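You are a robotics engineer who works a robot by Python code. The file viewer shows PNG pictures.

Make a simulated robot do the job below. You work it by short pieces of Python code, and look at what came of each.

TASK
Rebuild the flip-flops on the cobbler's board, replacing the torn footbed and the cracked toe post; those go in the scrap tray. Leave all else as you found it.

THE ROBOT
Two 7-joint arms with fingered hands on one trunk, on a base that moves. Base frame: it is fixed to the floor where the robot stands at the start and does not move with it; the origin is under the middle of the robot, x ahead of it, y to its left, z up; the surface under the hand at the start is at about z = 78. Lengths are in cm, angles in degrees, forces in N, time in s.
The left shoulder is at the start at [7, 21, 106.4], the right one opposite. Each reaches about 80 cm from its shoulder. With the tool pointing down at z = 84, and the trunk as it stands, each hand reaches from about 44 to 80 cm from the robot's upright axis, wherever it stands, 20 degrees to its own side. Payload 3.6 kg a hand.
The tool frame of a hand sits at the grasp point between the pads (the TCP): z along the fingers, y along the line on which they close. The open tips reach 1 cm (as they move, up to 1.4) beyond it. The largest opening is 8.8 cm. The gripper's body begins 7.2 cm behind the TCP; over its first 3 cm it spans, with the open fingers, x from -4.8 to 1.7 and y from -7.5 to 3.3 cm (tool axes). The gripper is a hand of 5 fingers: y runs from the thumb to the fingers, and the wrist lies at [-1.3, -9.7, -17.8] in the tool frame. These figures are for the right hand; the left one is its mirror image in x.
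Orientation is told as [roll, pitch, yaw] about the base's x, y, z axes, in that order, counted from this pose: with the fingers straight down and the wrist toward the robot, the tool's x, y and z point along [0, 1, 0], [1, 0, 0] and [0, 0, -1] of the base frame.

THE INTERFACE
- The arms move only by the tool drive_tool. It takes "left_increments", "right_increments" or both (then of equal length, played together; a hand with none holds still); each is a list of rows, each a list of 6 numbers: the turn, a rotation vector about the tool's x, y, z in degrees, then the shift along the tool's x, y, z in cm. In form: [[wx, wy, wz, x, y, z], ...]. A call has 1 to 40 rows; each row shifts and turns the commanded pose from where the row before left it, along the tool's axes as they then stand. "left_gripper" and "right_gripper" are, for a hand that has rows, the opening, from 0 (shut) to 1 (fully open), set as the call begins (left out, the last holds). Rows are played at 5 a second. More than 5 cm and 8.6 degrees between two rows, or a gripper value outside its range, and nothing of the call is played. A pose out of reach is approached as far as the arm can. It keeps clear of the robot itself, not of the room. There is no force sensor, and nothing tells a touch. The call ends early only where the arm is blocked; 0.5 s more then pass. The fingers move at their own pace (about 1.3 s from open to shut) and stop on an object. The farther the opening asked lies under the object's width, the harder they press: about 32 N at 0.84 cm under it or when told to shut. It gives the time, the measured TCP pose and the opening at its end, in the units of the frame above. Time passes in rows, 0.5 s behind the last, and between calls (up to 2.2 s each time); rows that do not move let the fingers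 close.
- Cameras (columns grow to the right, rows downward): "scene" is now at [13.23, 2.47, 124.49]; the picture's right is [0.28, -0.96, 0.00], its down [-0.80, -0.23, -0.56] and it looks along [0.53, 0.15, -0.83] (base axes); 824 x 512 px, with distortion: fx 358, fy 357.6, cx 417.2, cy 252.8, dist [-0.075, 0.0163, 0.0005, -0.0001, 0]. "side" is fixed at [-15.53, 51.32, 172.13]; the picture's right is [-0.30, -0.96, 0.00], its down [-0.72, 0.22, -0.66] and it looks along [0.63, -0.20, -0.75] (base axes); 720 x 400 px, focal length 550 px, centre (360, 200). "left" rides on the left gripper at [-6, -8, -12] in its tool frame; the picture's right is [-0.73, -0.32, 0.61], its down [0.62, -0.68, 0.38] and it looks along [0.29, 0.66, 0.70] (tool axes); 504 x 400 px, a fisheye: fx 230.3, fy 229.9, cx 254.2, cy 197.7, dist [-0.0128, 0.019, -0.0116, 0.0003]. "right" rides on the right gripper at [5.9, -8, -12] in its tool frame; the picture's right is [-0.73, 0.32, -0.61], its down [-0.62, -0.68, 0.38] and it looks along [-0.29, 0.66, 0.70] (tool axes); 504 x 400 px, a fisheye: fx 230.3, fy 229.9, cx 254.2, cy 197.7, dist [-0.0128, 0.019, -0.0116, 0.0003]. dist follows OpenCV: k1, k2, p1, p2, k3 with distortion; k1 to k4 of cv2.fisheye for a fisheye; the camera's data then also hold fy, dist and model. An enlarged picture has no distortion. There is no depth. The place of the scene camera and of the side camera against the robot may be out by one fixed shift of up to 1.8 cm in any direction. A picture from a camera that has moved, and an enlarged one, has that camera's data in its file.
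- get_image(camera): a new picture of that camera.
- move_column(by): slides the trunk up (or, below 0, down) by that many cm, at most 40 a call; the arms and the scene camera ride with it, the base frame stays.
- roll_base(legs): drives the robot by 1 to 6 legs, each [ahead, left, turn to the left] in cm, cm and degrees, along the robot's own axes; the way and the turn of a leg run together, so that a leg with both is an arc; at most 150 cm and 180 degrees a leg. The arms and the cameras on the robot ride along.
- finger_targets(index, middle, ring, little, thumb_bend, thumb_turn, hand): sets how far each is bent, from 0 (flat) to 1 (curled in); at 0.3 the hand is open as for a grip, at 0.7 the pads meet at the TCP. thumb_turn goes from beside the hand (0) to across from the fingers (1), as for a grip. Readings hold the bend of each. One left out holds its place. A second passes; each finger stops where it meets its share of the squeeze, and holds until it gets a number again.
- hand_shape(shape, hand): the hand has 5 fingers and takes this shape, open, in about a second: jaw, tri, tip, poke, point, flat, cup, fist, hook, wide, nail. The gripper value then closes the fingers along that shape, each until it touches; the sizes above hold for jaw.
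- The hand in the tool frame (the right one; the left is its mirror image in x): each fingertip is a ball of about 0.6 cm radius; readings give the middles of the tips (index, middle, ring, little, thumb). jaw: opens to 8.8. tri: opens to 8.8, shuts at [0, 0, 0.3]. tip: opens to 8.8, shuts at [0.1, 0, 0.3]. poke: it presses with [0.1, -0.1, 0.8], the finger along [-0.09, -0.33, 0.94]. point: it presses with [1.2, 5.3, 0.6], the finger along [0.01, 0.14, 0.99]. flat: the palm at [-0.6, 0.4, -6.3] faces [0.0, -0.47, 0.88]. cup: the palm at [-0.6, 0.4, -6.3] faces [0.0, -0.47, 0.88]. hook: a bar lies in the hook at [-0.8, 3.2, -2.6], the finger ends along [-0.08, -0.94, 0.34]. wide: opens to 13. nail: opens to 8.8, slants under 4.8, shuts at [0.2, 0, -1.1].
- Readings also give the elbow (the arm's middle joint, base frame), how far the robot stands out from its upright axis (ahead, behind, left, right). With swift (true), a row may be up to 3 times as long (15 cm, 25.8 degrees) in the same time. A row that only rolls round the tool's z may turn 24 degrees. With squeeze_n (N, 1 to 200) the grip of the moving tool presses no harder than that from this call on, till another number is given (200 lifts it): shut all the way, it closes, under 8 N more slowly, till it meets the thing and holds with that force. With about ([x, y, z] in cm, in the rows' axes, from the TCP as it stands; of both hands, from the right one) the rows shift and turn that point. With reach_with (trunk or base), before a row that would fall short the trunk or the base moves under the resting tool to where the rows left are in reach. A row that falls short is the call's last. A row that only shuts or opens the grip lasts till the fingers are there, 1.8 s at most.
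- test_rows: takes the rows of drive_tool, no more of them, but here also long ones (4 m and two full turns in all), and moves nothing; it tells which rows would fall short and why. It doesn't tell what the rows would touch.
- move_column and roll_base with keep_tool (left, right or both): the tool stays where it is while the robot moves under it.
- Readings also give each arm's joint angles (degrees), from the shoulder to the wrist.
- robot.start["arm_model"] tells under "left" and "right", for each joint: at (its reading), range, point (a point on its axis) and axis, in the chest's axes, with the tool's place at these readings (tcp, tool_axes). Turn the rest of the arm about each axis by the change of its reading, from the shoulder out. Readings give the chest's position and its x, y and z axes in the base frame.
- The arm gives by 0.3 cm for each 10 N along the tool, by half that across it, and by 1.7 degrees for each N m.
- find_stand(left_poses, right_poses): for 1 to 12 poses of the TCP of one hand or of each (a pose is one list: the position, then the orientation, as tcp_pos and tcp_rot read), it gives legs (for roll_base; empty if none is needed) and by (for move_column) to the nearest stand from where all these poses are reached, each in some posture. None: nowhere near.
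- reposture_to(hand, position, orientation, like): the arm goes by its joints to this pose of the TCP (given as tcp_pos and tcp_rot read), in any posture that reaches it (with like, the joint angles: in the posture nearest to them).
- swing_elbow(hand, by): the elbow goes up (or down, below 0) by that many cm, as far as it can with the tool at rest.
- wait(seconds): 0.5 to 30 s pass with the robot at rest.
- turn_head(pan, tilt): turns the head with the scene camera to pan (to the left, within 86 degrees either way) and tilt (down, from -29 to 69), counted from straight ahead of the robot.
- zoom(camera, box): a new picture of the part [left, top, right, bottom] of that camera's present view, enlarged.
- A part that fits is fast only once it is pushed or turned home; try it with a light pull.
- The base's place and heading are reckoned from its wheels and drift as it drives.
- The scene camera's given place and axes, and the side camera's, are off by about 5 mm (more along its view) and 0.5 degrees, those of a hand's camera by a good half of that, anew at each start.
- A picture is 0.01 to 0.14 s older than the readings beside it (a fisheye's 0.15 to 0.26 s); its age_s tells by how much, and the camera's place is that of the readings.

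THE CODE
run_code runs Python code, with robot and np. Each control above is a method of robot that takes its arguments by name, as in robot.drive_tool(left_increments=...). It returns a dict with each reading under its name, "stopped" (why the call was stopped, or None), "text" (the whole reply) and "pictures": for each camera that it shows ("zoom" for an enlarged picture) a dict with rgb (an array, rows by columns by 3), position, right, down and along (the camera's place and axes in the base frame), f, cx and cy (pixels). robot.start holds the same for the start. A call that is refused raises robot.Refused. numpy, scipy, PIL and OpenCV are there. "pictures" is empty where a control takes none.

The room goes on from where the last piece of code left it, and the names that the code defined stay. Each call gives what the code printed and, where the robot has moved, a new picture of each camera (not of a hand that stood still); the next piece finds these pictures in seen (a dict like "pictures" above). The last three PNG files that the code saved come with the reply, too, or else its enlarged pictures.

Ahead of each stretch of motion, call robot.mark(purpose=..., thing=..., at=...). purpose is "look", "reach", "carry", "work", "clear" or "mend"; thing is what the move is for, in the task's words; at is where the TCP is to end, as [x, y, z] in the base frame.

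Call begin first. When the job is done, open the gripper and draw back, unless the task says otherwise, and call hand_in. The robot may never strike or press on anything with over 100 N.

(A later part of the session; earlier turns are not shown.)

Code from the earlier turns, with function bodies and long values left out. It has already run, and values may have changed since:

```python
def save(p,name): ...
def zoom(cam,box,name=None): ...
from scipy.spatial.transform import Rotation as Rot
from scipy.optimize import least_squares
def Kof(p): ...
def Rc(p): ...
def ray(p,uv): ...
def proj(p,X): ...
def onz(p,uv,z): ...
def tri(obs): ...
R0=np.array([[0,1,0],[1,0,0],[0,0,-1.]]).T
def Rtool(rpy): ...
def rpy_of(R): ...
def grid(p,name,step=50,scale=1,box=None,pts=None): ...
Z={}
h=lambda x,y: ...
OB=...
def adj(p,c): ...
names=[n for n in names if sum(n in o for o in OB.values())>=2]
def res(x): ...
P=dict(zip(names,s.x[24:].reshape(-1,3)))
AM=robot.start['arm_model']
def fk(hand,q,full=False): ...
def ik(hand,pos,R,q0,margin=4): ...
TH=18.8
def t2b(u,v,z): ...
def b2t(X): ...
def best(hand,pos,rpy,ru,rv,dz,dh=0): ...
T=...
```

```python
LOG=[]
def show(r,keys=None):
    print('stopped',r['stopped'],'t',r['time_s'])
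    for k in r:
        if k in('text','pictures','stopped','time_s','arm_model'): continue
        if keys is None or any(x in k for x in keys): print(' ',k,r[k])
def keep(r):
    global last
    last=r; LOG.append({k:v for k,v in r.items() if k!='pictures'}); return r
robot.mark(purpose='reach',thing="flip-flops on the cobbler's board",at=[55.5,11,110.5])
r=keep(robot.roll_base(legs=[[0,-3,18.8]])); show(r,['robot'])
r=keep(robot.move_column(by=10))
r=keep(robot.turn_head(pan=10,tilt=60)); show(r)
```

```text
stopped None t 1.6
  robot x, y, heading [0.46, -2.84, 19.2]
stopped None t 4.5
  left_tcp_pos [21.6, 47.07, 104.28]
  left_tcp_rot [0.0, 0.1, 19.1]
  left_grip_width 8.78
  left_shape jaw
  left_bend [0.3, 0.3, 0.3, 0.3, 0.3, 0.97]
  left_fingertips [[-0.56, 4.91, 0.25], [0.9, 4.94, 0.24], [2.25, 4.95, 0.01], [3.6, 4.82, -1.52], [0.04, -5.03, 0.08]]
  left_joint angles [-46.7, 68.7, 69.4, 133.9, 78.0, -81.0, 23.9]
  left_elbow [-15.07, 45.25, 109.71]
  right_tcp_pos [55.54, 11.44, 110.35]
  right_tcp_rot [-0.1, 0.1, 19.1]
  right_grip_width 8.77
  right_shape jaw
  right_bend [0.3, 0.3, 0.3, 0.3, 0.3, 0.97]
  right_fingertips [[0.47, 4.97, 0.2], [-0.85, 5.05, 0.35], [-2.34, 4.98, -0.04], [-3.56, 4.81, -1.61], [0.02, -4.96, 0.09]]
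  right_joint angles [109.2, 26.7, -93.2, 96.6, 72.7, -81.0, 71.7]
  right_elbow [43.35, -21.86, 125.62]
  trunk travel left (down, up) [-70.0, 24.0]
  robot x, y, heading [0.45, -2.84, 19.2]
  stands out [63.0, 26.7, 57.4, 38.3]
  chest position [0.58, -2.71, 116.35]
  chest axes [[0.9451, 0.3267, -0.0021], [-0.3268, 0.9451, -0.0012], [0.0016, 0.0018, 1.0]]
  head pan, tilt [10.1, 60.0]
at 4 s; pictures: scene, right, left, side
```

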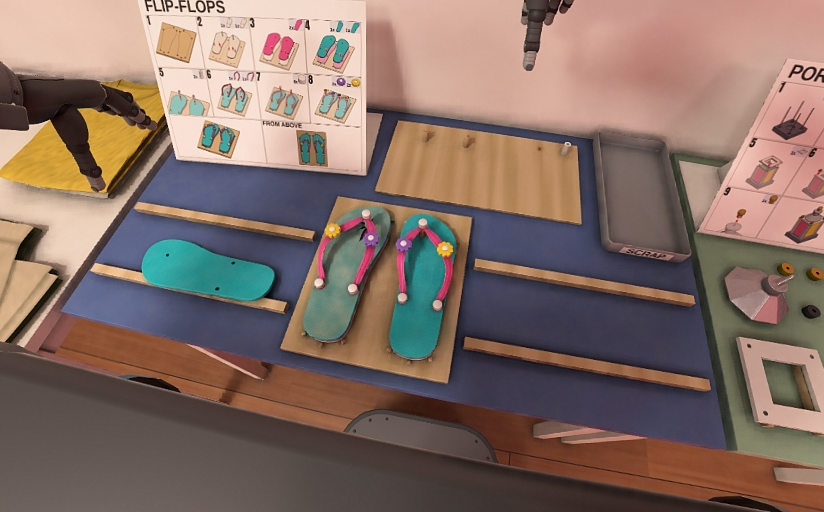

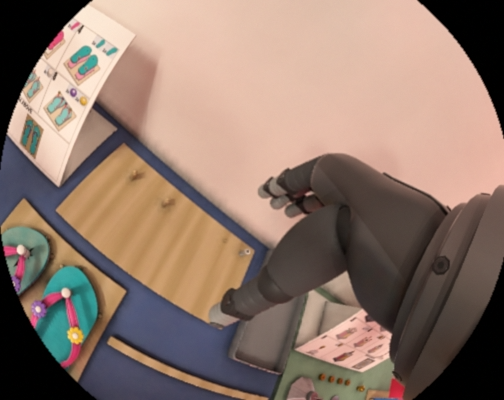

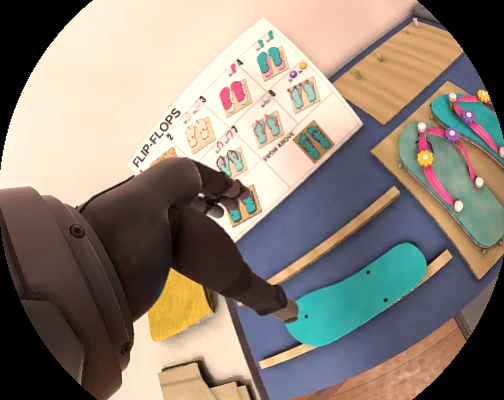

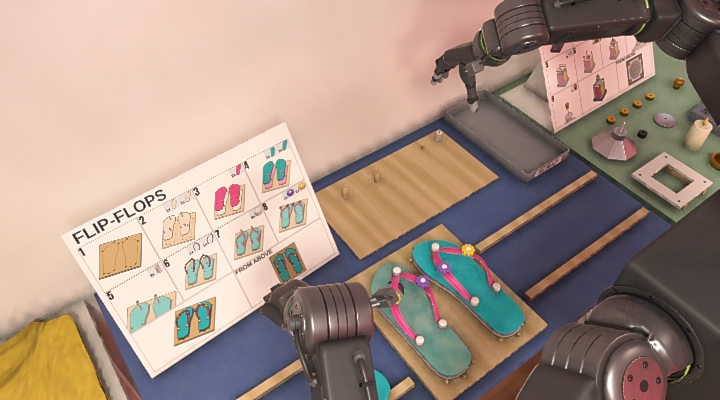

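```python
S1=dict(seen)
z=zoom('scene',[135,0,375,180],'z1.png')
Z['s2A']=zoom('scene',[300,195,470,320],'z2.png')
Z['s2B']=zoom('scene',[260,185,490,390],'z3.png')
Z['s2C']=zoom('scene',[370,110,600,230])
Z['s2D']=zoom('scene',[125,215,300,325])
Z['s2E']=zoom('scene',[560,115,720,275])
Z['l2A']=zoom('left',[400,90,504,225])
Z['l2D']=zoom('left',[275,225,440,360])
Z['r2A']=zoom('right',[5,235,95,360])
Z['r2C']=zoom('right',[100,150,265,280])
Z['d2A']=zoom('side',[350,225,550,400])
for k in Z: print(k,Z[k]['f'])
```

```text
sA 1377.1
sB 821.2
sC 1253.4
sD 1038.1
dA 1418.1
dB 1831.7
lA 117.5
lB 232.3
lC 237.8
rA 185.0
S 358.0
l1 526.9
l2 861.3
s1 1601.9
s2A 1447.1
s2B 872.2
s2C 1247.7
s2D 1561.8
s2E 1076.9
l2A 213.7
l2D 383.2
r2A 258.8
r2C 566.5
d2A 1256.0
at 4 s; pictures: z1.png, z2.png, z3.png
```

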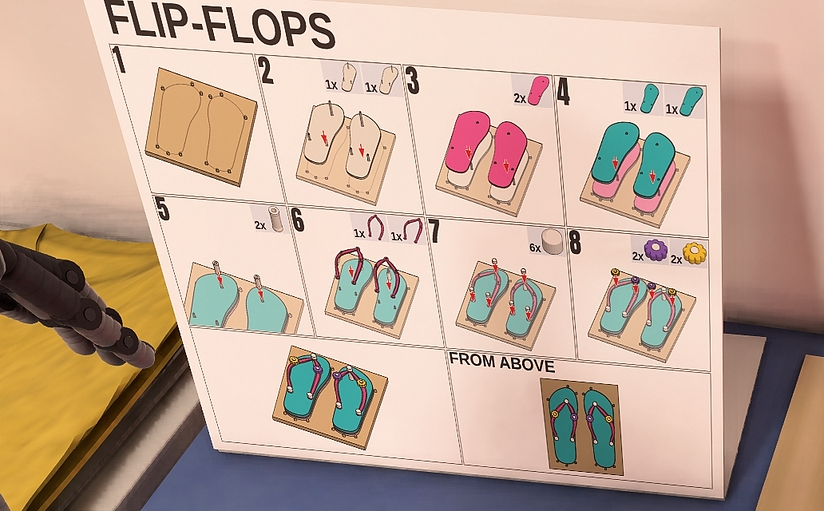

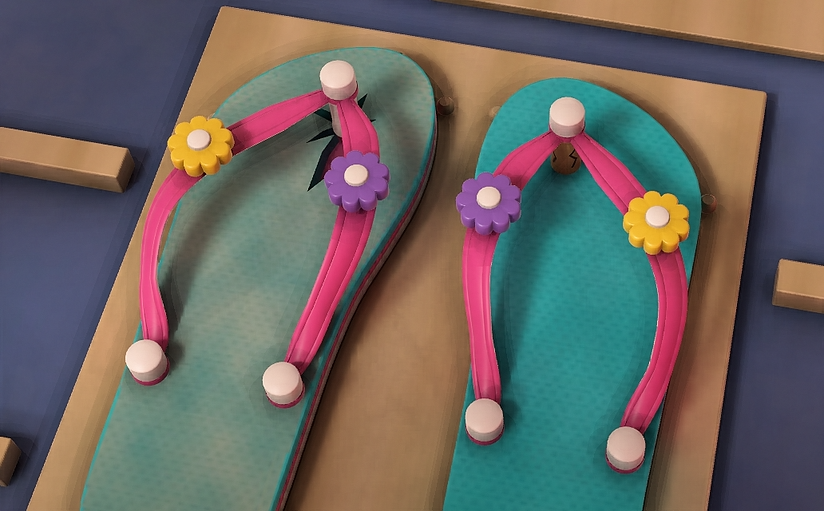

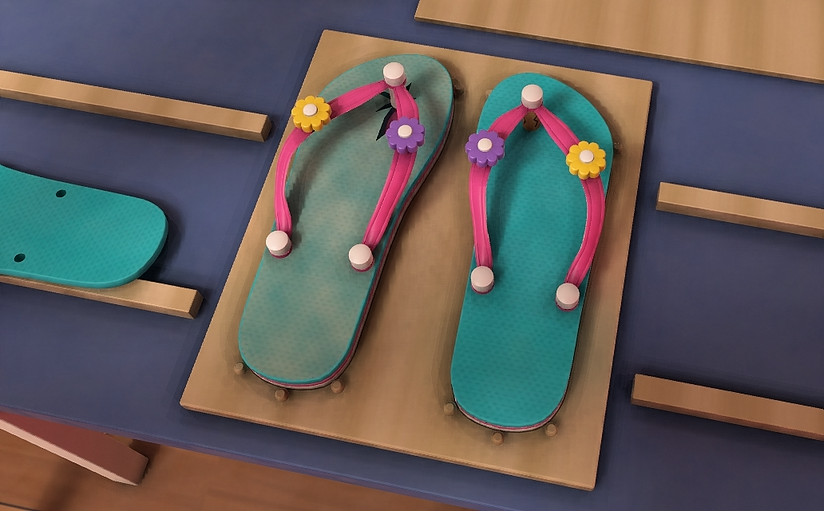

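```python
grid(Z['l2A'],'a.png',scale=2,step=0);grid(Z['r2A'],'b.png',scale=2,step=0);grid(Z['l2D'],'c.png',scale=2,step=0)
```

```text
at 4 s; pictures: a.png, b.png, c.png
```

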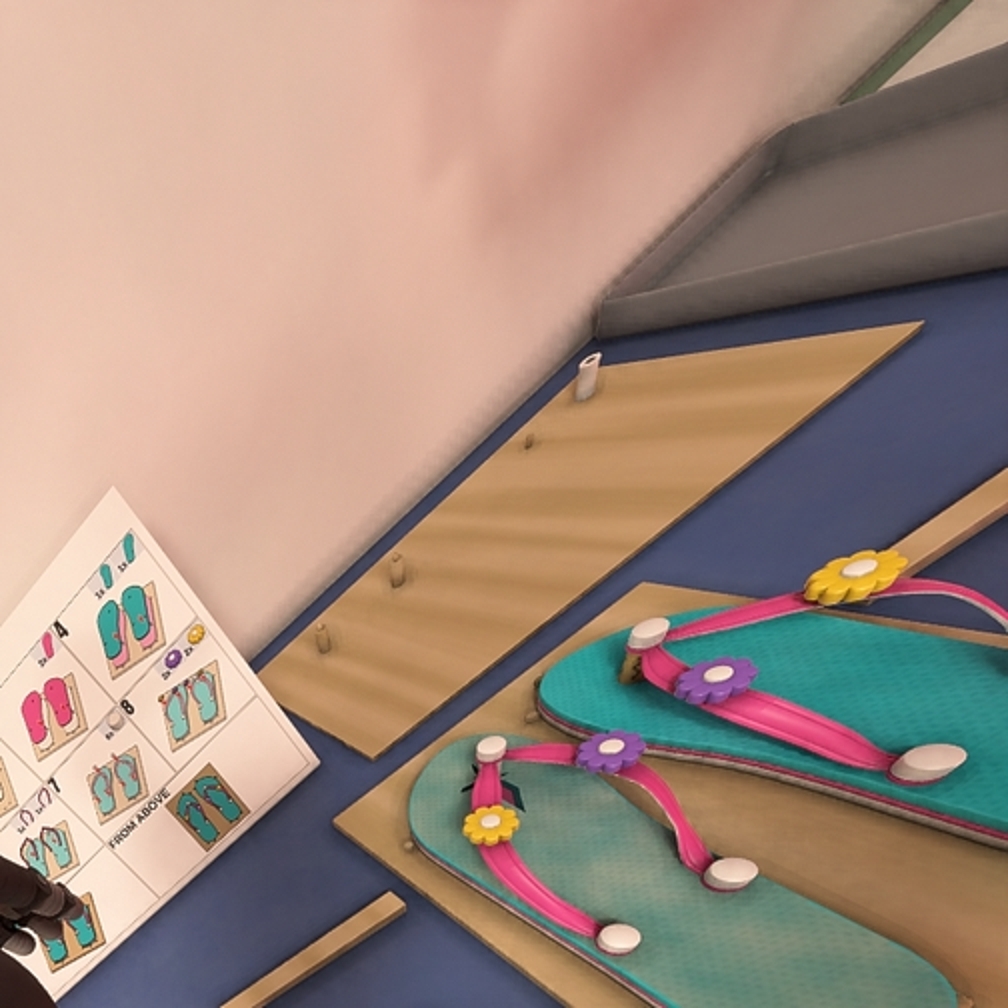

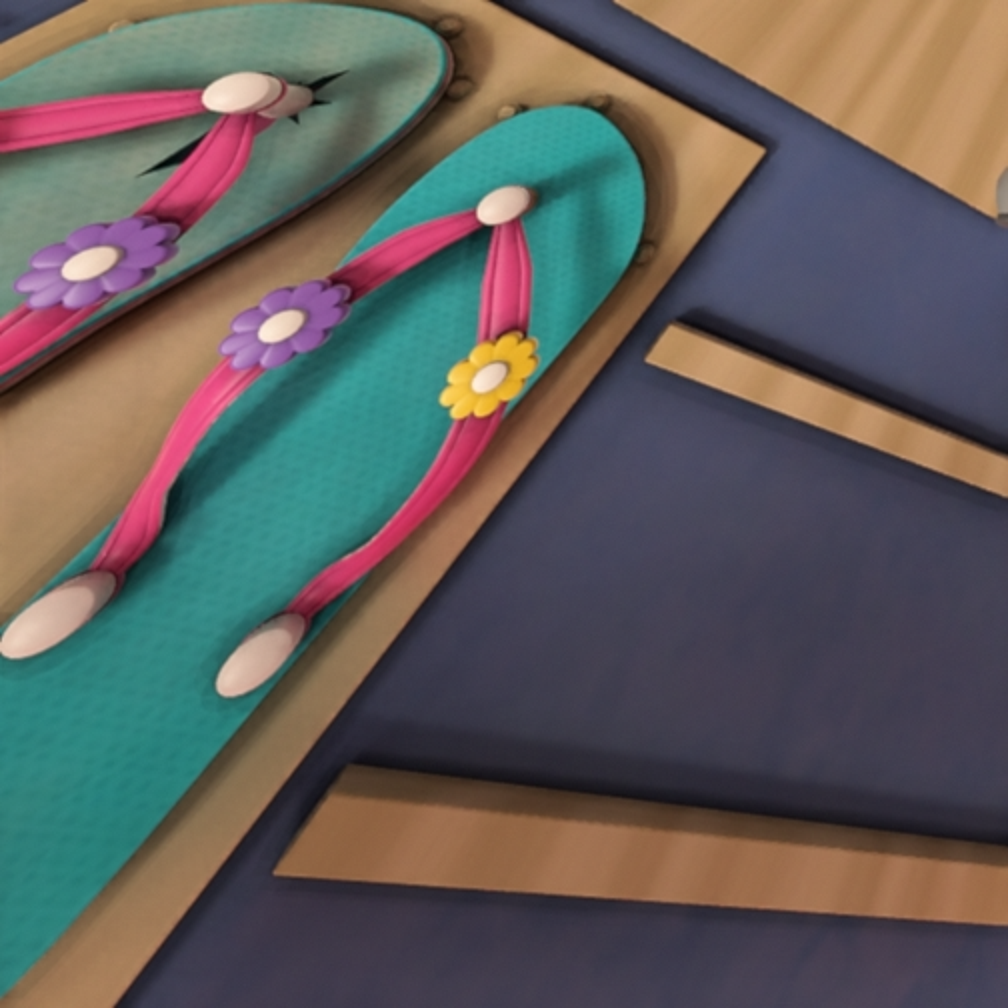

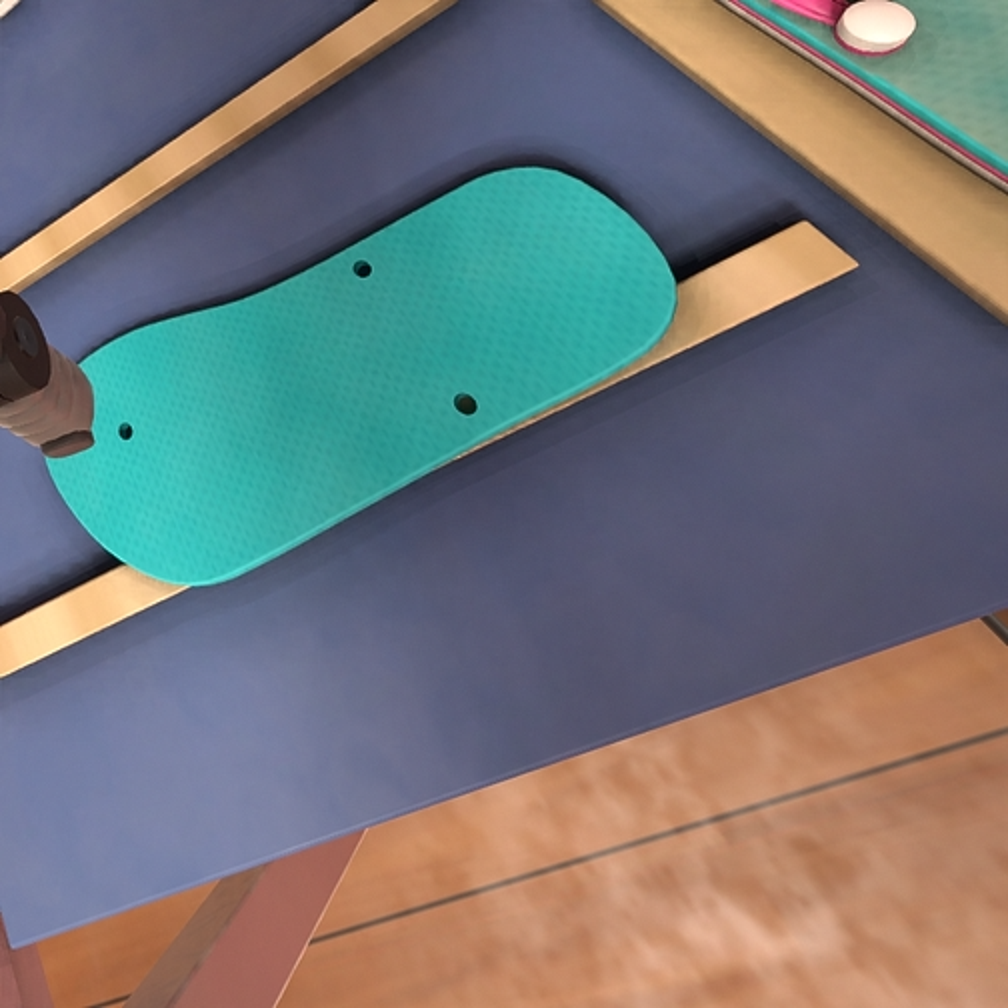

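```python
grid(Z['r2C'],'a.png',scale=2,step=0);save(Z['s2C'],'b.png');save(Z['s2D'],'c.png')
```

```text
at 4 s; pictures: a.png, b.png, c.png
```

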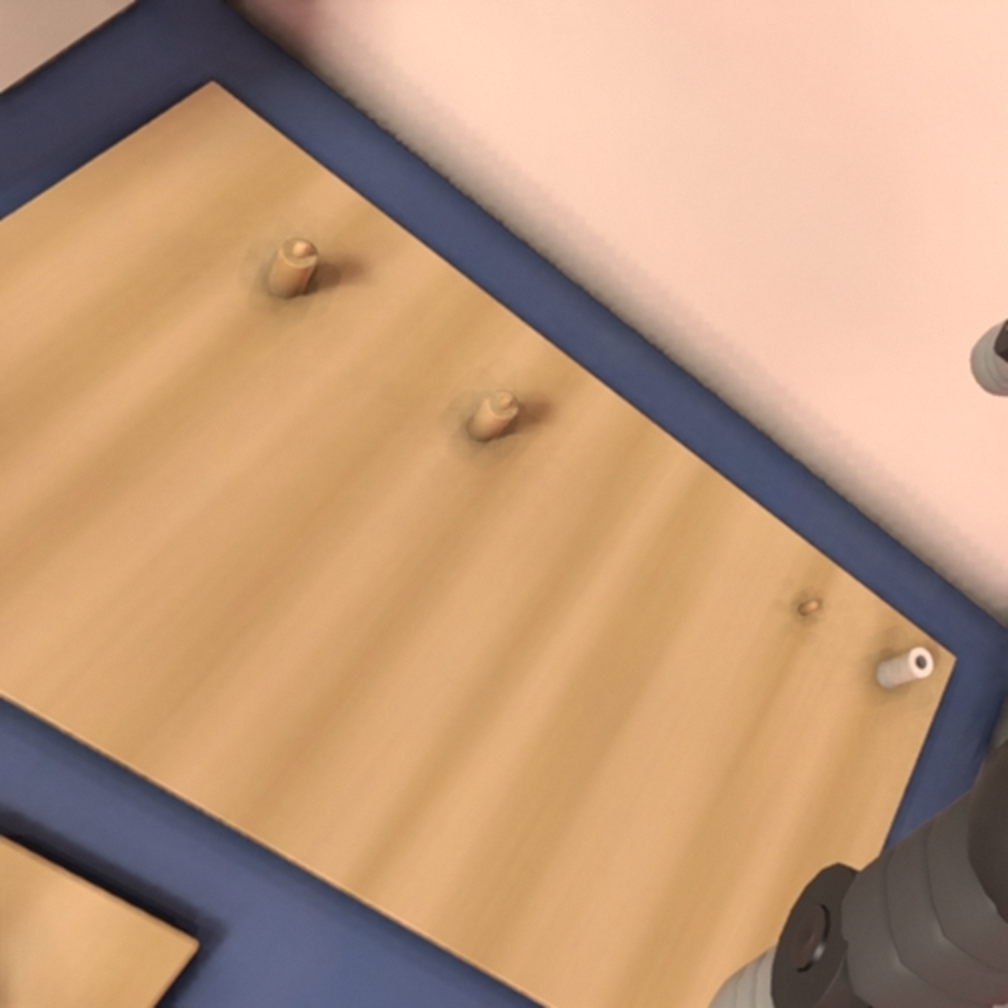

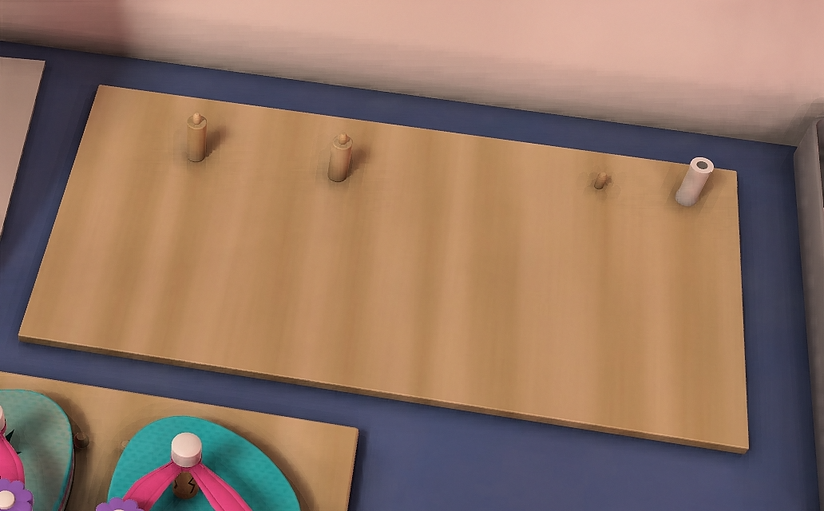

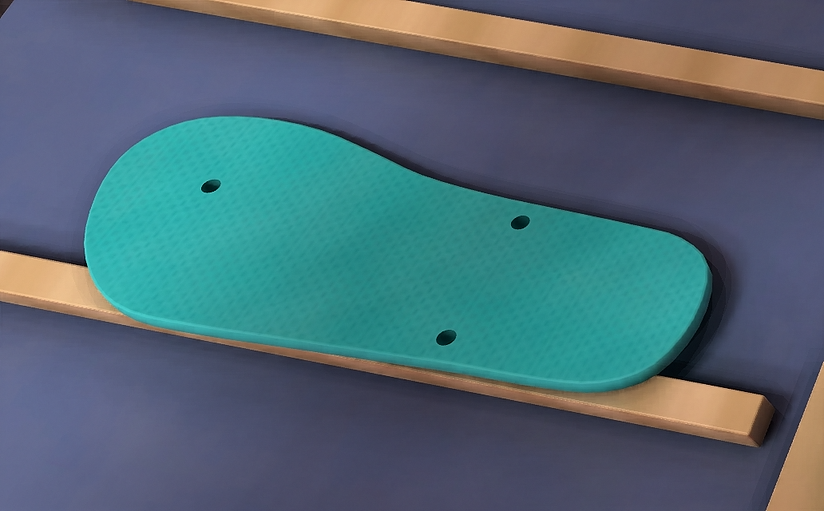

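```python
OB['s2A']=dict(Lt=(338,74),Rt=(567,111),Ly=(198,139),Lp=(356,174),Rp=(488,197),Ry=(657,215),Lo=(144,355),Li=(281,378),Ri=(483,414),Ro=(626,443),bFL=(222,7),bFR=(766,92))
OB['s2B']=dict(bFL=(324,30),bFR=(652,81),bNL=(180,404),bNR=(593,487),hi=(61,193),ho=(19,258))
OB['s2C']=dict(pFL=(99,85),pFR=(736,171),pNR=(748,447),pNL=(19,335),peg1=(196,116),peg2=(343,137),pin=(604,176),post=(702,165),bFR=(358,429),Rt=(186,445))
OB['s2D']=dict(ht=(210.5,186),hi=(520,222),ho=(446,337.5))
OB['l2A']=dict(post=h(591,360),pNR=h(923,321),pNL=h(372,757),bFL=h(333,821),bFR=h(645,583),Rt=h(651,628),Lt=h(491,745),Ry=h(859,568),Rp=h(719,673),Lp=h(611,746),Ly=h(490,821),Lo=h(621,937),Li=h(735,872),Ri=h(936,760),peg1=h(320,626),peg2=h(396,556))
OB['r2A']=dict(Lt=h(235,93),Rt=h(502,206),Lp=h(89,264),Rp=h(281,326),Ry=h(489,377),Ri=h(42,625),Ro=h(252,665),bFR=h(765,150))
OB['l2D']=dict(ht=h(125,432),hi=h(362,269),ho=h(464,404),Lo=h(880,23))
OB['r2C']=dict(pFL=h(213,82),pFR=h(955,658),peg1=h(303,245),peg2=h(507,399),pin=h(816,603),post=h(921,662),bFR=h(197,942))
META={k:({'s':'scene','S':'scene','d':'side','l':'left','r':'right'}[k[0]], 1 if k[1:2]=='2' and len(k)==3 else 0) for k in OB}
CI={'scene':0,'side':1,'left':2,'right':3}
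def cal(p,cam,stand=1,x=None):
    x=CAL if x is None else x
    c=x[6*CI[cam]:6*CI[cam]+6]; R=Rc(p); pos=np.array(p['position'],float)+R.T@c[:3]
    R=Rot.from_rotvec(np.radians(c[3:])).as_matrix()@R
    if cam=='scene': pos=pos+x[24:27]
    if stand==0 and cam!='side':
        Rz=Rot.from_euler('z',x[29],degrees=True).as_matrix(); pos=Rz@pos+[x[27],x[28],0]; R=R@Rz.T
    q=dict(p); q['position']=pos; q['right'],q['down'],q['along']=R
    return q
LEVEL=[['Lo','Li','Ri','Ro'],['Lt','Rt'],['Ly','Lp','Rp','Ry'],['bFL','bFR','bNL','bNR'],['pFL','pFR','pNL','pNR'],['peg1','peg2']]
SIG={}
def BA(verbose=True):
    global CAL,P
    cnt={}
    for o in OB.values():
        for n in o: cnt[n]=cnt.get(n,0)+1
    lev={n for g in LEVEL for n in g}
    names=sorted(n for n in cnt if cnt[n]>=2 or n in lev)
    X0=[]
    for n in names:
        if n in P: X0.append(P[n])
        else:
            ob=[(cal(Z[k],*META[k]),o[n]) for k,o in OB.items() if n in o]
            X0.append(tri(ob)[0] if len(ob)>1 else onz(ob[0][0],ob[0][1],79))
    ix={n:i for i,n in enumerate(names)}; keys=list(OB); nk=len(keys)
    def res(x,det=False):
        X=x[30+6*nk:].reshape(-1,3); D=x[30:30+6*nk].reshape(nk,6); r=[]; dd={}
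        for j,k in enumerate(keys):
            o=OB[k]; p=adj(cal(Z[k],*META[k],x=x),D[j]); ns=[n for n in o if n in ix]
            e=proj(p,X[[ix[n] for n in ns]])-np.array([o[n] for n in ns]); dd[k]=dict(zip(ns,e))
            r.append(e.ravel()/SIG.get(k,0.7 if k[0] in 'lrS' else 1.0))
        if det: return dd
        for g in LEVEL:
            z=np.array([X[ix[n],2] for n in g if n in ix]); r.append((z-z.mean())/.03)
        r+=[x[0:3]/.5,x[3:6]/.5,x[6:9]/1.5,x[9:12]/.7,x[12:15]/.3,x[15:18]/.3,x[18:21]/.3,x[21:24]/.3,x[24:27]/1.,x[27:30]/.6,D[:,:3].ravel()/.03,D[:,3:].ravel()/.08]
        return np.concatenate(r)
    s=least_squares(res,np.r_[CAL,np.zeros(6*nk),np.ravel(X0)],loss='soft_l1',f_scale=2)
    CAL=s.x[:30].copy(); P.update(dict(zip(names,s.x[30+6*nk:].reshape(-1,3))))
    cov=np.linalg.inv(s.jac.T@s.jac); sd=np.sqrt(np.diag(cov))
    if verbose:
        print('cost',s.cost,len(s.fun)); print(CAL.reshape(5,6)); print(sd[:30].reshape(5,6))
        for n in names: print(n,b2t(P[n]),sd[30+6*nk+3*ix[n]:][:3])
        for k,d in res(s.x,True).items():
            b={n:e.round(1).tolist() for n,e in d.items() if np.abs(e).max()>2}
            if b: print(k,b)
CAL=np.zeros(30); BA()
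```

```text
cost 48.29643394854011 418
[[-0.06  0.02  0.19  0.08  0.09  0.58]
 [ 0.67  0.23 -0.2   0.03  0.2  -0.  ]
 [ 0.05 -0.01 -0.5  -0.16 -0.25  0.07]
 [-0.13 -0.05  0.22 -0.01 -0.27 -0.05]
 [-0.18 -0.95 -0.39  0.02  0.02  0.01]]
[[0.36 0.39 0.44 0.18 0.17 0.17]
 [0.77 0.81 0.58 0.43 0.42 0.28]
 [0.21 0.22 0.26 0.17 0.16 0.16]
 [0.23 0.21 0.24 0.19 0.19 0.18]
 [0.3  0.31 0.49 0.09 0.1  0.06]]
Li [32.72 12.04 81.97] [0.23 0.21 0.3 ]
Lo [32.63 17.59 81.98] [0.23 0.21 0.31]
Lp [40.42 10.7  85.26] [0.23 0.21 0.29]
Lt [45.38 12.86 84.64] [0.24 0.21 0.29]
Ly [40.83 17.3  85.27] [0.23 0.21 0.29]
Ri [32.7   4.06 82.  ] [0.23 0.22 0.31]
Ro [32.6  -1.49 82.  ] [0.24 0.23 0.3 ]
Rp [40.41  5.39 85.26] [0.23 0.21 0.29]
Rt [45.4   3.18 84.64] [0.25 0.22 0.29]
Ry [40.81 -1.19 85.27] [0.24 0.22 0.29]
bFL [52.01 21.01 79.02] [0.26 0.23 0.31]
bFR [52.04 -5.   79.01] [0.28 0.24 0.31]
bNL [21.99 20.99 79.01] [0.24 0.23 0.31]
bNR [22.   -4.93 79.01] [0.24 0.25 0.31]
hi [34.39 34.8  79.08] [0.25 0.24 0.34]
ho [28.95 34.68 80.02] [0.24 0.23 0.33]
ht [33.52 47.5  79.18] [0.26 0.28 0.35]
pFL [76.22 14.49 78.51] [0.35 0.28 0.32]
pFR [ 76.23 -25.7   78.51] [0.44 0.32 0.32]
pNL [55.22 14.45 78.51] [0.27 0.23 0.32]
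pNR [ 55.19 -25.59  78.5 ] [0.33 0.31 0.32]
peg1 [71.08  7.27 81.63] [0.33 0.25 0.31]
peg2 [71.   -1.57 81.62] [0.34 0.25 0.31]
pin [ 73.39 -17.42  79.35] [0.4  0.29 0.33]
post [ 73.16 -22.55  81.28] [0.4  0.31 0.32]
at 4 s; pictures: none, as the robot has not moved
```

```python
def circ(c,r,n=40):
    a=np.linspace(0,2*np.pi,n,endpoint=False); return np.array(c)+np.c_[r*np.cos(a),r*np.sin(a),0*a]
def cz(cam,X,half=3.0,base=None):
    # zoom round a 3D point
    p=(base or robot.get_image(camera=cam)['pictures'][cam]); pc=cal(p,cam)
    uv=proj(pc,X)[0]; d=np.linalg.norm(np.array(X)-pc['position']); w=p['f']*half/d
    H,W=p['rgb'].shape[:2]; a=W/H if cam in('scene','side') else 1
    box=[uv[0]-w*a,uv[1]-w,uv[0]+w*a,uv[1]+w]
    box=[int(max(0,box[0])),int(max(0,box[1])),int(min(W,box[2]+1)),int(min(H,box[3]+1))]
    return zoom(cam,box)
def over(p,cam,pts,name,scale=1.5,box=None,stand=1,step=0):
    grid(p,name,step=step,scale=scale,box=box,pts=proj(cal(p,cam,stand),np.vstack(pts)))
dz=lambda X,d:np.array(X)+[0,0,d]
over(Z['l1'],'left',[circ(P['Rt'],.68),circ(dz(P['Rt'],-1.0),.75),circ(dz(P['Rt'],-3.9),.65)],'a.png',scale=4,box=[50,200,250,370],stand=0)
over(Z['dA'],'side',[circ(P[n],.68) for n in('Ro','Ri','Li','Lo')]+[circ(dz(P[n],-1.25),.75) for n in('Ro','Ri','Li','Lo')],'b.png',scale=4,box=[290,130,550,330],stand=0)
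z=cz('scene',P['post'],4); over(z,'scene',[circ(P['post'],.6),circ(dz(P['post'],-2.7),.6),circ(P['pin'],.2)],'c.png')
```

```text
at 4 s; pictures: a.png, b.png, c.png
```

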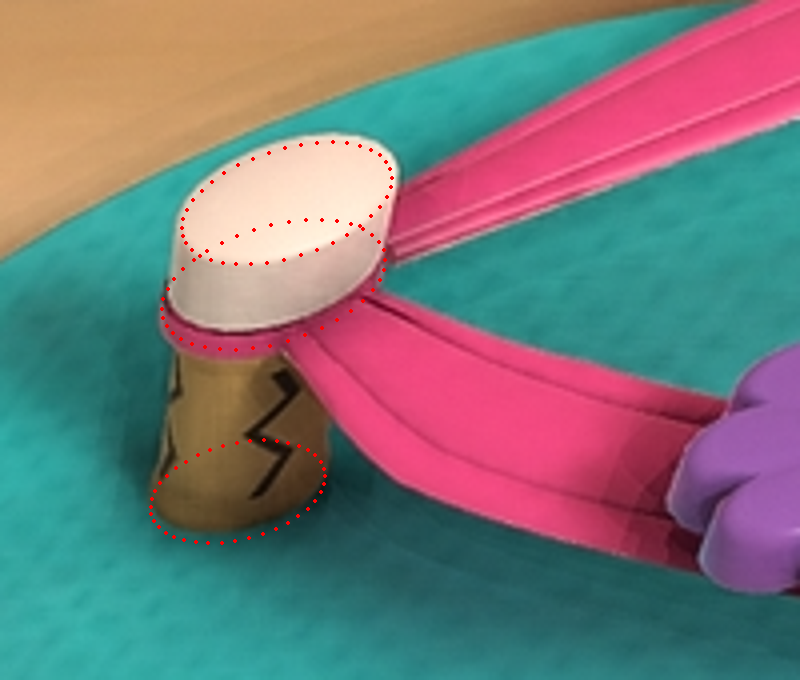

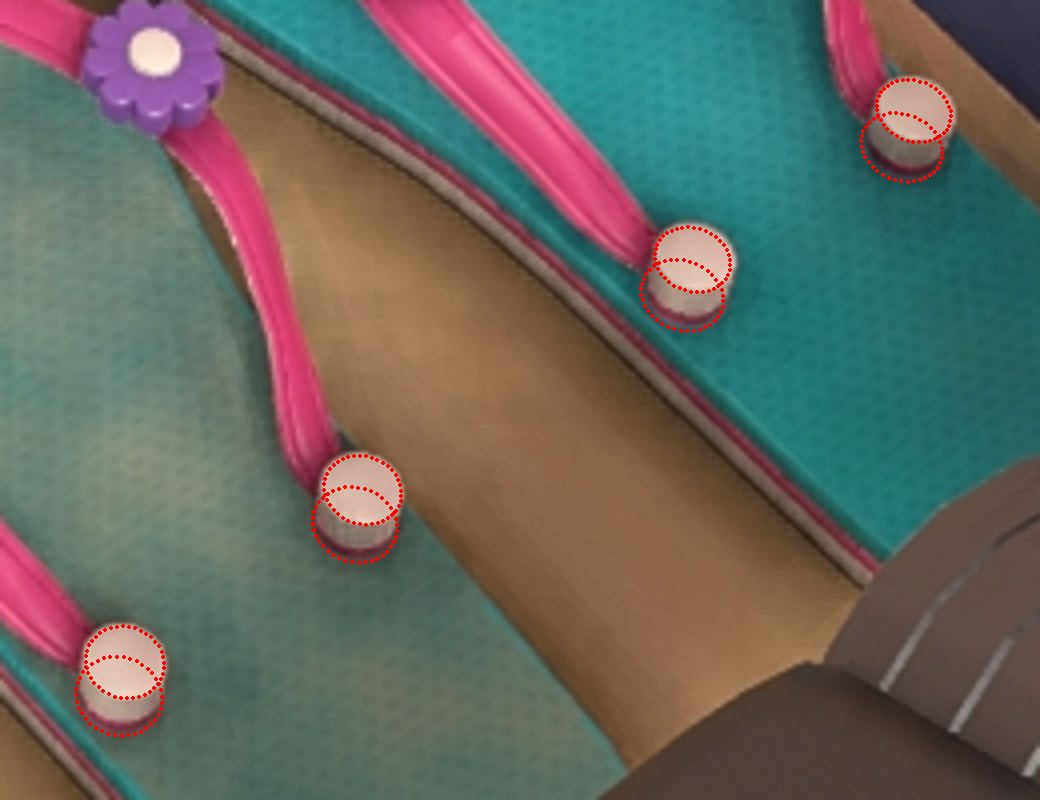

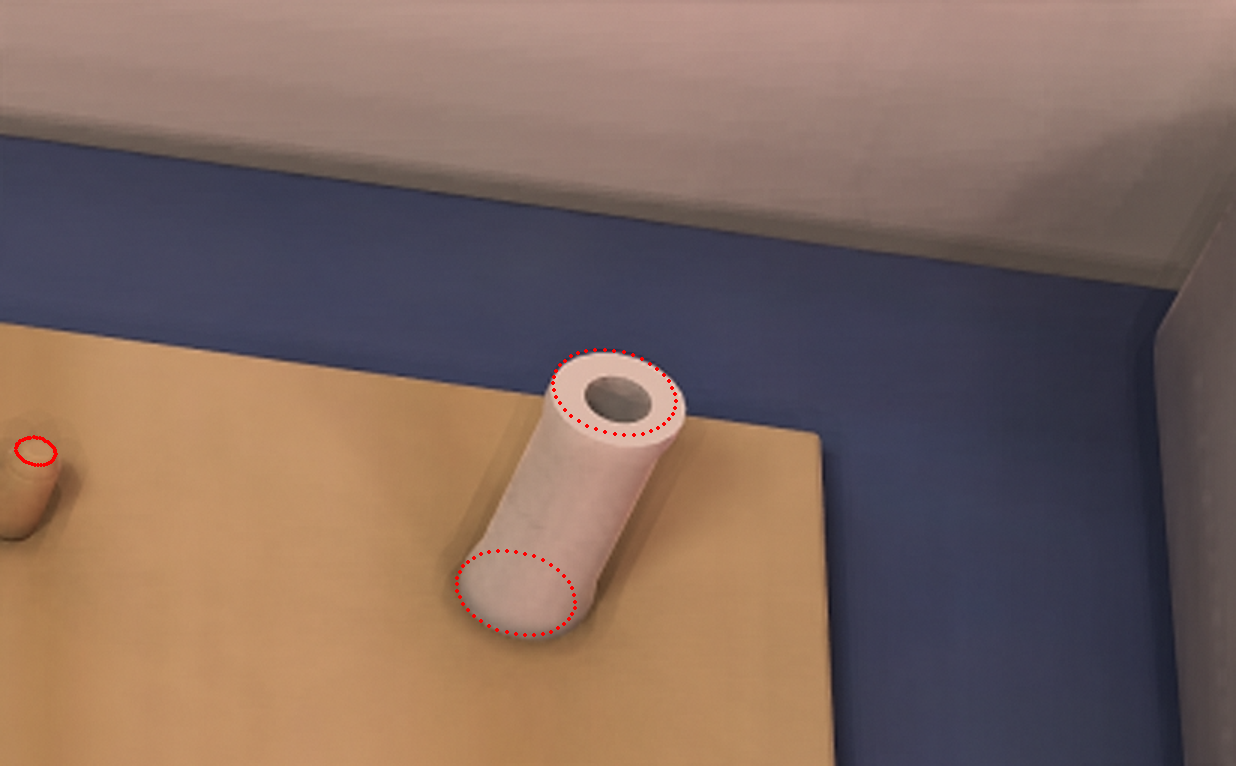

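```python
def W(u,v,z): return t2b(u,v,z)
def RT(yaw,roll=0,pitch=0):
    return Rot.from_euler('z',TH,degrees=True).as_matrix()@Rot.from_euler('XYZ',[roll,pitch,yaw],degrees=True).as_matrix()@R0
def meas(hand,r=None):
    r=r or last; return np.array(r[hand+'_tcp_pos'],float),Rtool(r[hand+'_tcp_rot'])
CMD={hd:meas(hd) for hd in('left','right')}
from scipy.spatial.transform import Slerp
from scipy.interpolate import PchipInterpolator
def path(hand,wps,v=4.0,w=7.5,ease=True,start=None,n=None):
    """wps: list of (pos,R or None); a smooth curve through them -> list of poses, one a row"""
    p0,Rs=start or CMD[hand]; ps=[p0]; Rs=[Rs]
    for p,R in wps: ps.append(np.array(p,float)); Rs.append(Rs[-1] if R is None else R)
    ps=np.array(ps); rot=Rot.from_matrix(np.array(Rs))
    d=np.array([max(np.linalg.norm(ps[i+1]-ps[i])/v,np.degrees((rot[i].inv()*rot[i+1]).magnitude())/w,1e-3) for i in range(len(ps)-1)])
    s=np.r_[0,np.cumsum(d)]; f=PchipInterpolator(s,ps) if len(ps)>2 else (lambda t:np.array([ps[0]+(ps[1]-ps[0])*x/s[-1] for x in t]))
    sl=Slerp(s,rot)
    N=n or max(1,int(np.ceil(s[-1]+(1.0 if ease and s[-1]>1.5 else 0))))
    while True:
        wt=np.ones(N)
        if ease and N>=3: wt[0]=.55; wt[-1]=.45
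        t=np.minimum(np.cumsum(wt)/wt.sum()*s[-1],s[-1]); out=list(zip(f(t),sl(t).as_matrix()))
        rw=np.array(torows((p0,Rs[0]),out))
        if np.linalg.norm(rw[:,3:],axis=1).max()<4.95 and np.linalg.norm(rw[:,:3],axis=1).max()<8.5: return out
        N+=1
def torows(st,poses):
    p,R=st; rows=[]
    for q,Q in poses:
        rows.append([float(x) for x in np.r_[np.degrees(Rot.from_matrix(R.T@Q).as_rotvec()),R.T@(q-p)]]); p,R=q,Q
    return rows
def tips(hand,r=None):
    r=r or last; p,R=meas(hand,r); return p+np.array(r[hand+'_fingertips'])@R.T
def rep(hand):
    p,R=meas(hand); pc,Rc_=CMD[hand]
    e=Rot.from_euler('z',-TH,degrees=True).as_matrix()
    print(hand,'at',b2t(p),'err',b2t(p-pc),'rot err',e@np.degrees(Rot.from_matrix(R@Rc_.T).as_rotvec()),'w',last[hand+'_grip_width'],'q',last[hand+'_joint angles'])
    print('   tips',last[hand+'_fingertips'],'bend',last[hand+'_bend'])
def drive(right=None,left=None,rg=None,lg=None,test=False,quiet=False,**kw):
    N=max(len(x) for x in(right,left) if x is not None); a={}
    for hd,ps,g in(('right',right,rg),('left',left,lg)):
        if ps is None: continue
        ps=list(ps)+[ps[-1]]*(N-len(ps)); a[hd+'_increments']=torows(CMD[hd],ps)
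        if g is not None and not test: a[hd+'_gripper']=float(g)
    if test:
        t=robot.test_rows(**a); print(t['text']); return t
    r=keep(robot.drive_tool(**a,**kw))
    for hd,ps in(('right',right),('left',left)):
        if ps is not None:
            CMD[hd]=ps[-1]
            if not quiet: rep(hd)
    if r['stopped']: print('STOPPED',r['stopped']); print(r['text'][:600])
    return r
def hold(hand,n=1): return [CMD[hand]]*n
def mark(purpose,thing,at): robot.mark(purpose=purpose,thing=thing,at=[round(float(x),1) for x in at])
c=b2t(P['Ro'])
mark('reach','cap of the right flip-flop',dz(P['Ro'],-.1))
r=keep(robot.hand_shape(shape='tri',hand='right')); rep('right')
pp=path('right',[(W(c[0]+2,c[1]-1,91),RT(90)),(W(c[0],c[1],86.5),RT(100))])
print(len(pp)); t=drive(right=pp,test=True)
```

```text
right at [ 56.25  -7.07 110.35] err [-0.01  0.    0.  ] rot err [0. 0. 0.] w 8.65 q [109.2, 26.7, -93.2, 96.6, 72.7, -81.0, 71.7]
   tips [[0.73, 4.9, 0.24], [-0.74, 4.95, 0.31], [-2.09, -0.59, -4.46], [-3.02, -0.82, -4.7], [0.02, -4.96, 0.09]] bend [0.31, 0.3, 0.93, 0.93, 0.3, 0.97]
15
every row is in reach
right fingertips at the last pose, as now bent (base frame): [[28.2, 12.8, 86.4], [29.4, 13.6, 86.3], [33.3, 9.4, 91.0], [34.2, 9.6, 91.4], [33.6, 4.5, 86.5]]
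at 5 s; pictures: scene, side
```

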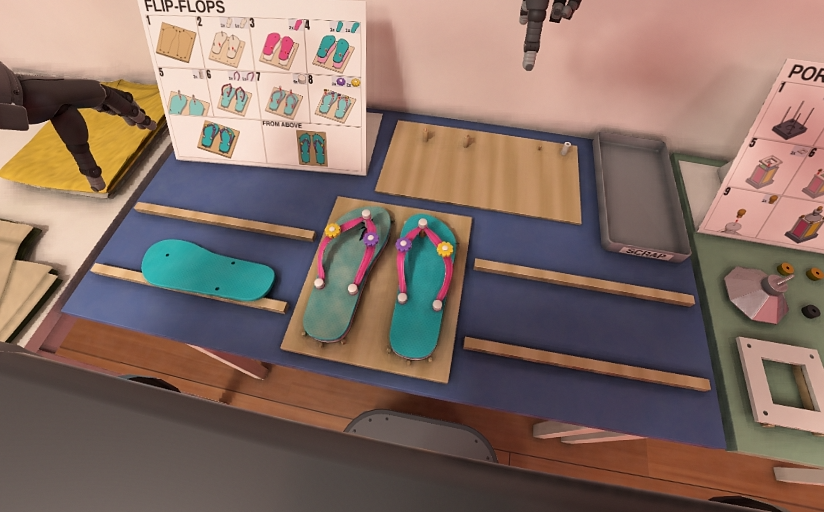

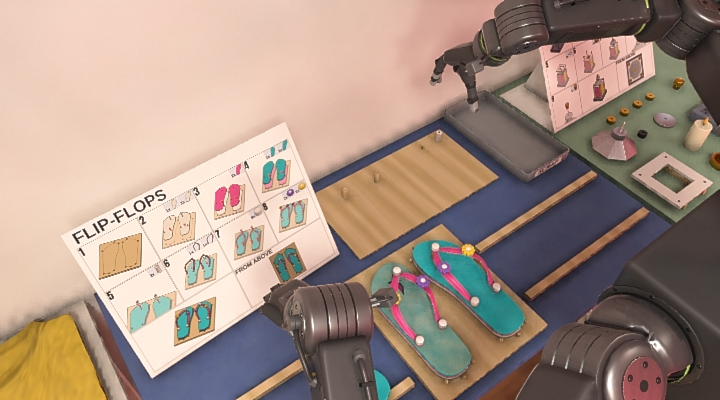

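```python
r=drive(right=pp,rg=0.36)
Z['r3A']=cz('right',P['Ro'],5); save(Z['r3A'],'a.png')
Z['s3A']=cz('scene',dz(P['Ro'],2),6); save(Z['s3A'],'b.png')
```

```text
right at [32.44 -1.68 86.66] err [-0.16 -0.19  0.16] rot err [ 0.12 -0.08 -0.1 ] w 3.28 q [85.7, 34.5, -109.5, 123.5, 82.2, -37.2, -12.5]
   tips [[0.71, 2.17, 0.29], [-0.66, 2.23, 0.29], [-2.08, -0.56, -4.6], [-3.04, -0.69, -5.2], [0.01, -2.22, 0.17]] bend [0.56, 0.56, 0.95, 0.96, 0.55, 1.0]
at 9 s; pictures: scene, right, side, a.png, b.png
```

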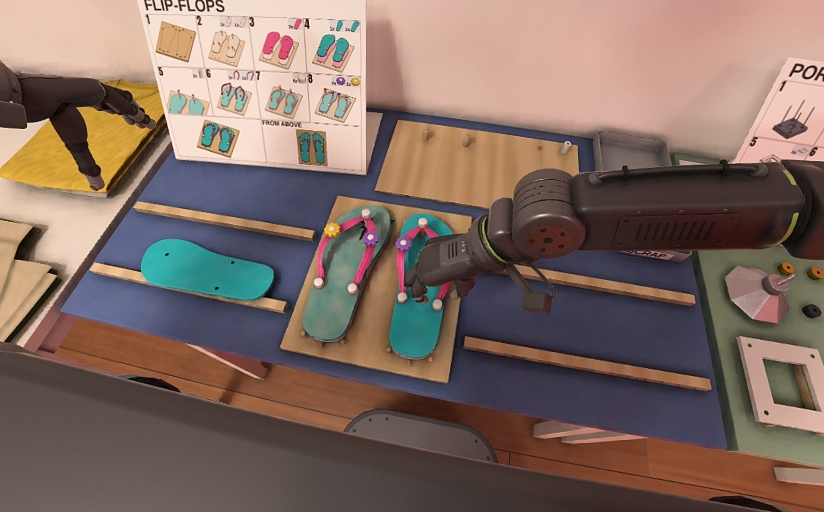

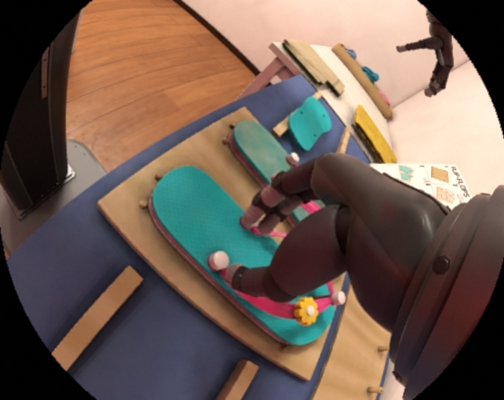

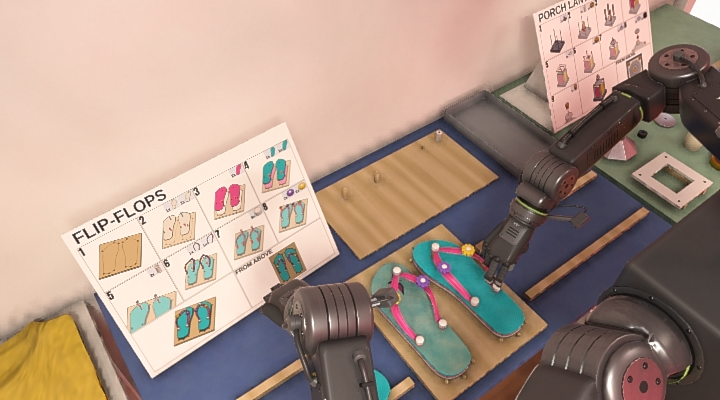

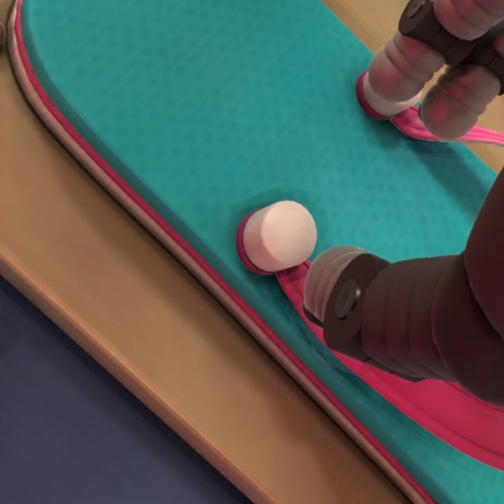

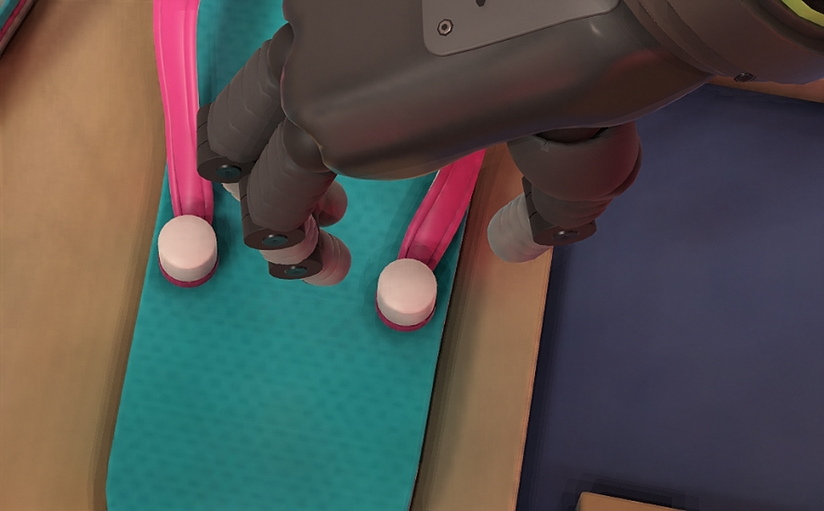

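```python
def ball(c,r,p,n=30):
    d=np.array(c)-p['position']; d/=np.linalg.norm(d); a=np.cross(d,[0,0,1.]); a/=np.linalg.norm(a); b=np.cross(d,a)
    t=np.linspace(0,2*np.pi,n,endpoint=False); return c+r*(np.outer(np.cos(t),a)+np.outer(np.sin(t),b))
R3=dict(last)
T3=tips('right')
for k,cam,nm,scl in(('r3A','right','a.png',2),('s3A','scene','b.png',1.5)):
    pc=cal(Z[k],cam)
    over(Z[k],cam,[ball(T3[i],.6,pc) for i in(0,1,4)]+[circ(P['Ro'],.72),circ(dz(P['Ro'],-1.1),.78),circ(P['Ri'],.72)],nm,scale=scl)
Z['r3B']=zoom('right',[95,100,355,385]); grid(Z['r3B'],'c.png',scale=2,step=0)
```

```text
at 9 s; pictures: a.png, b.png, c.png
```

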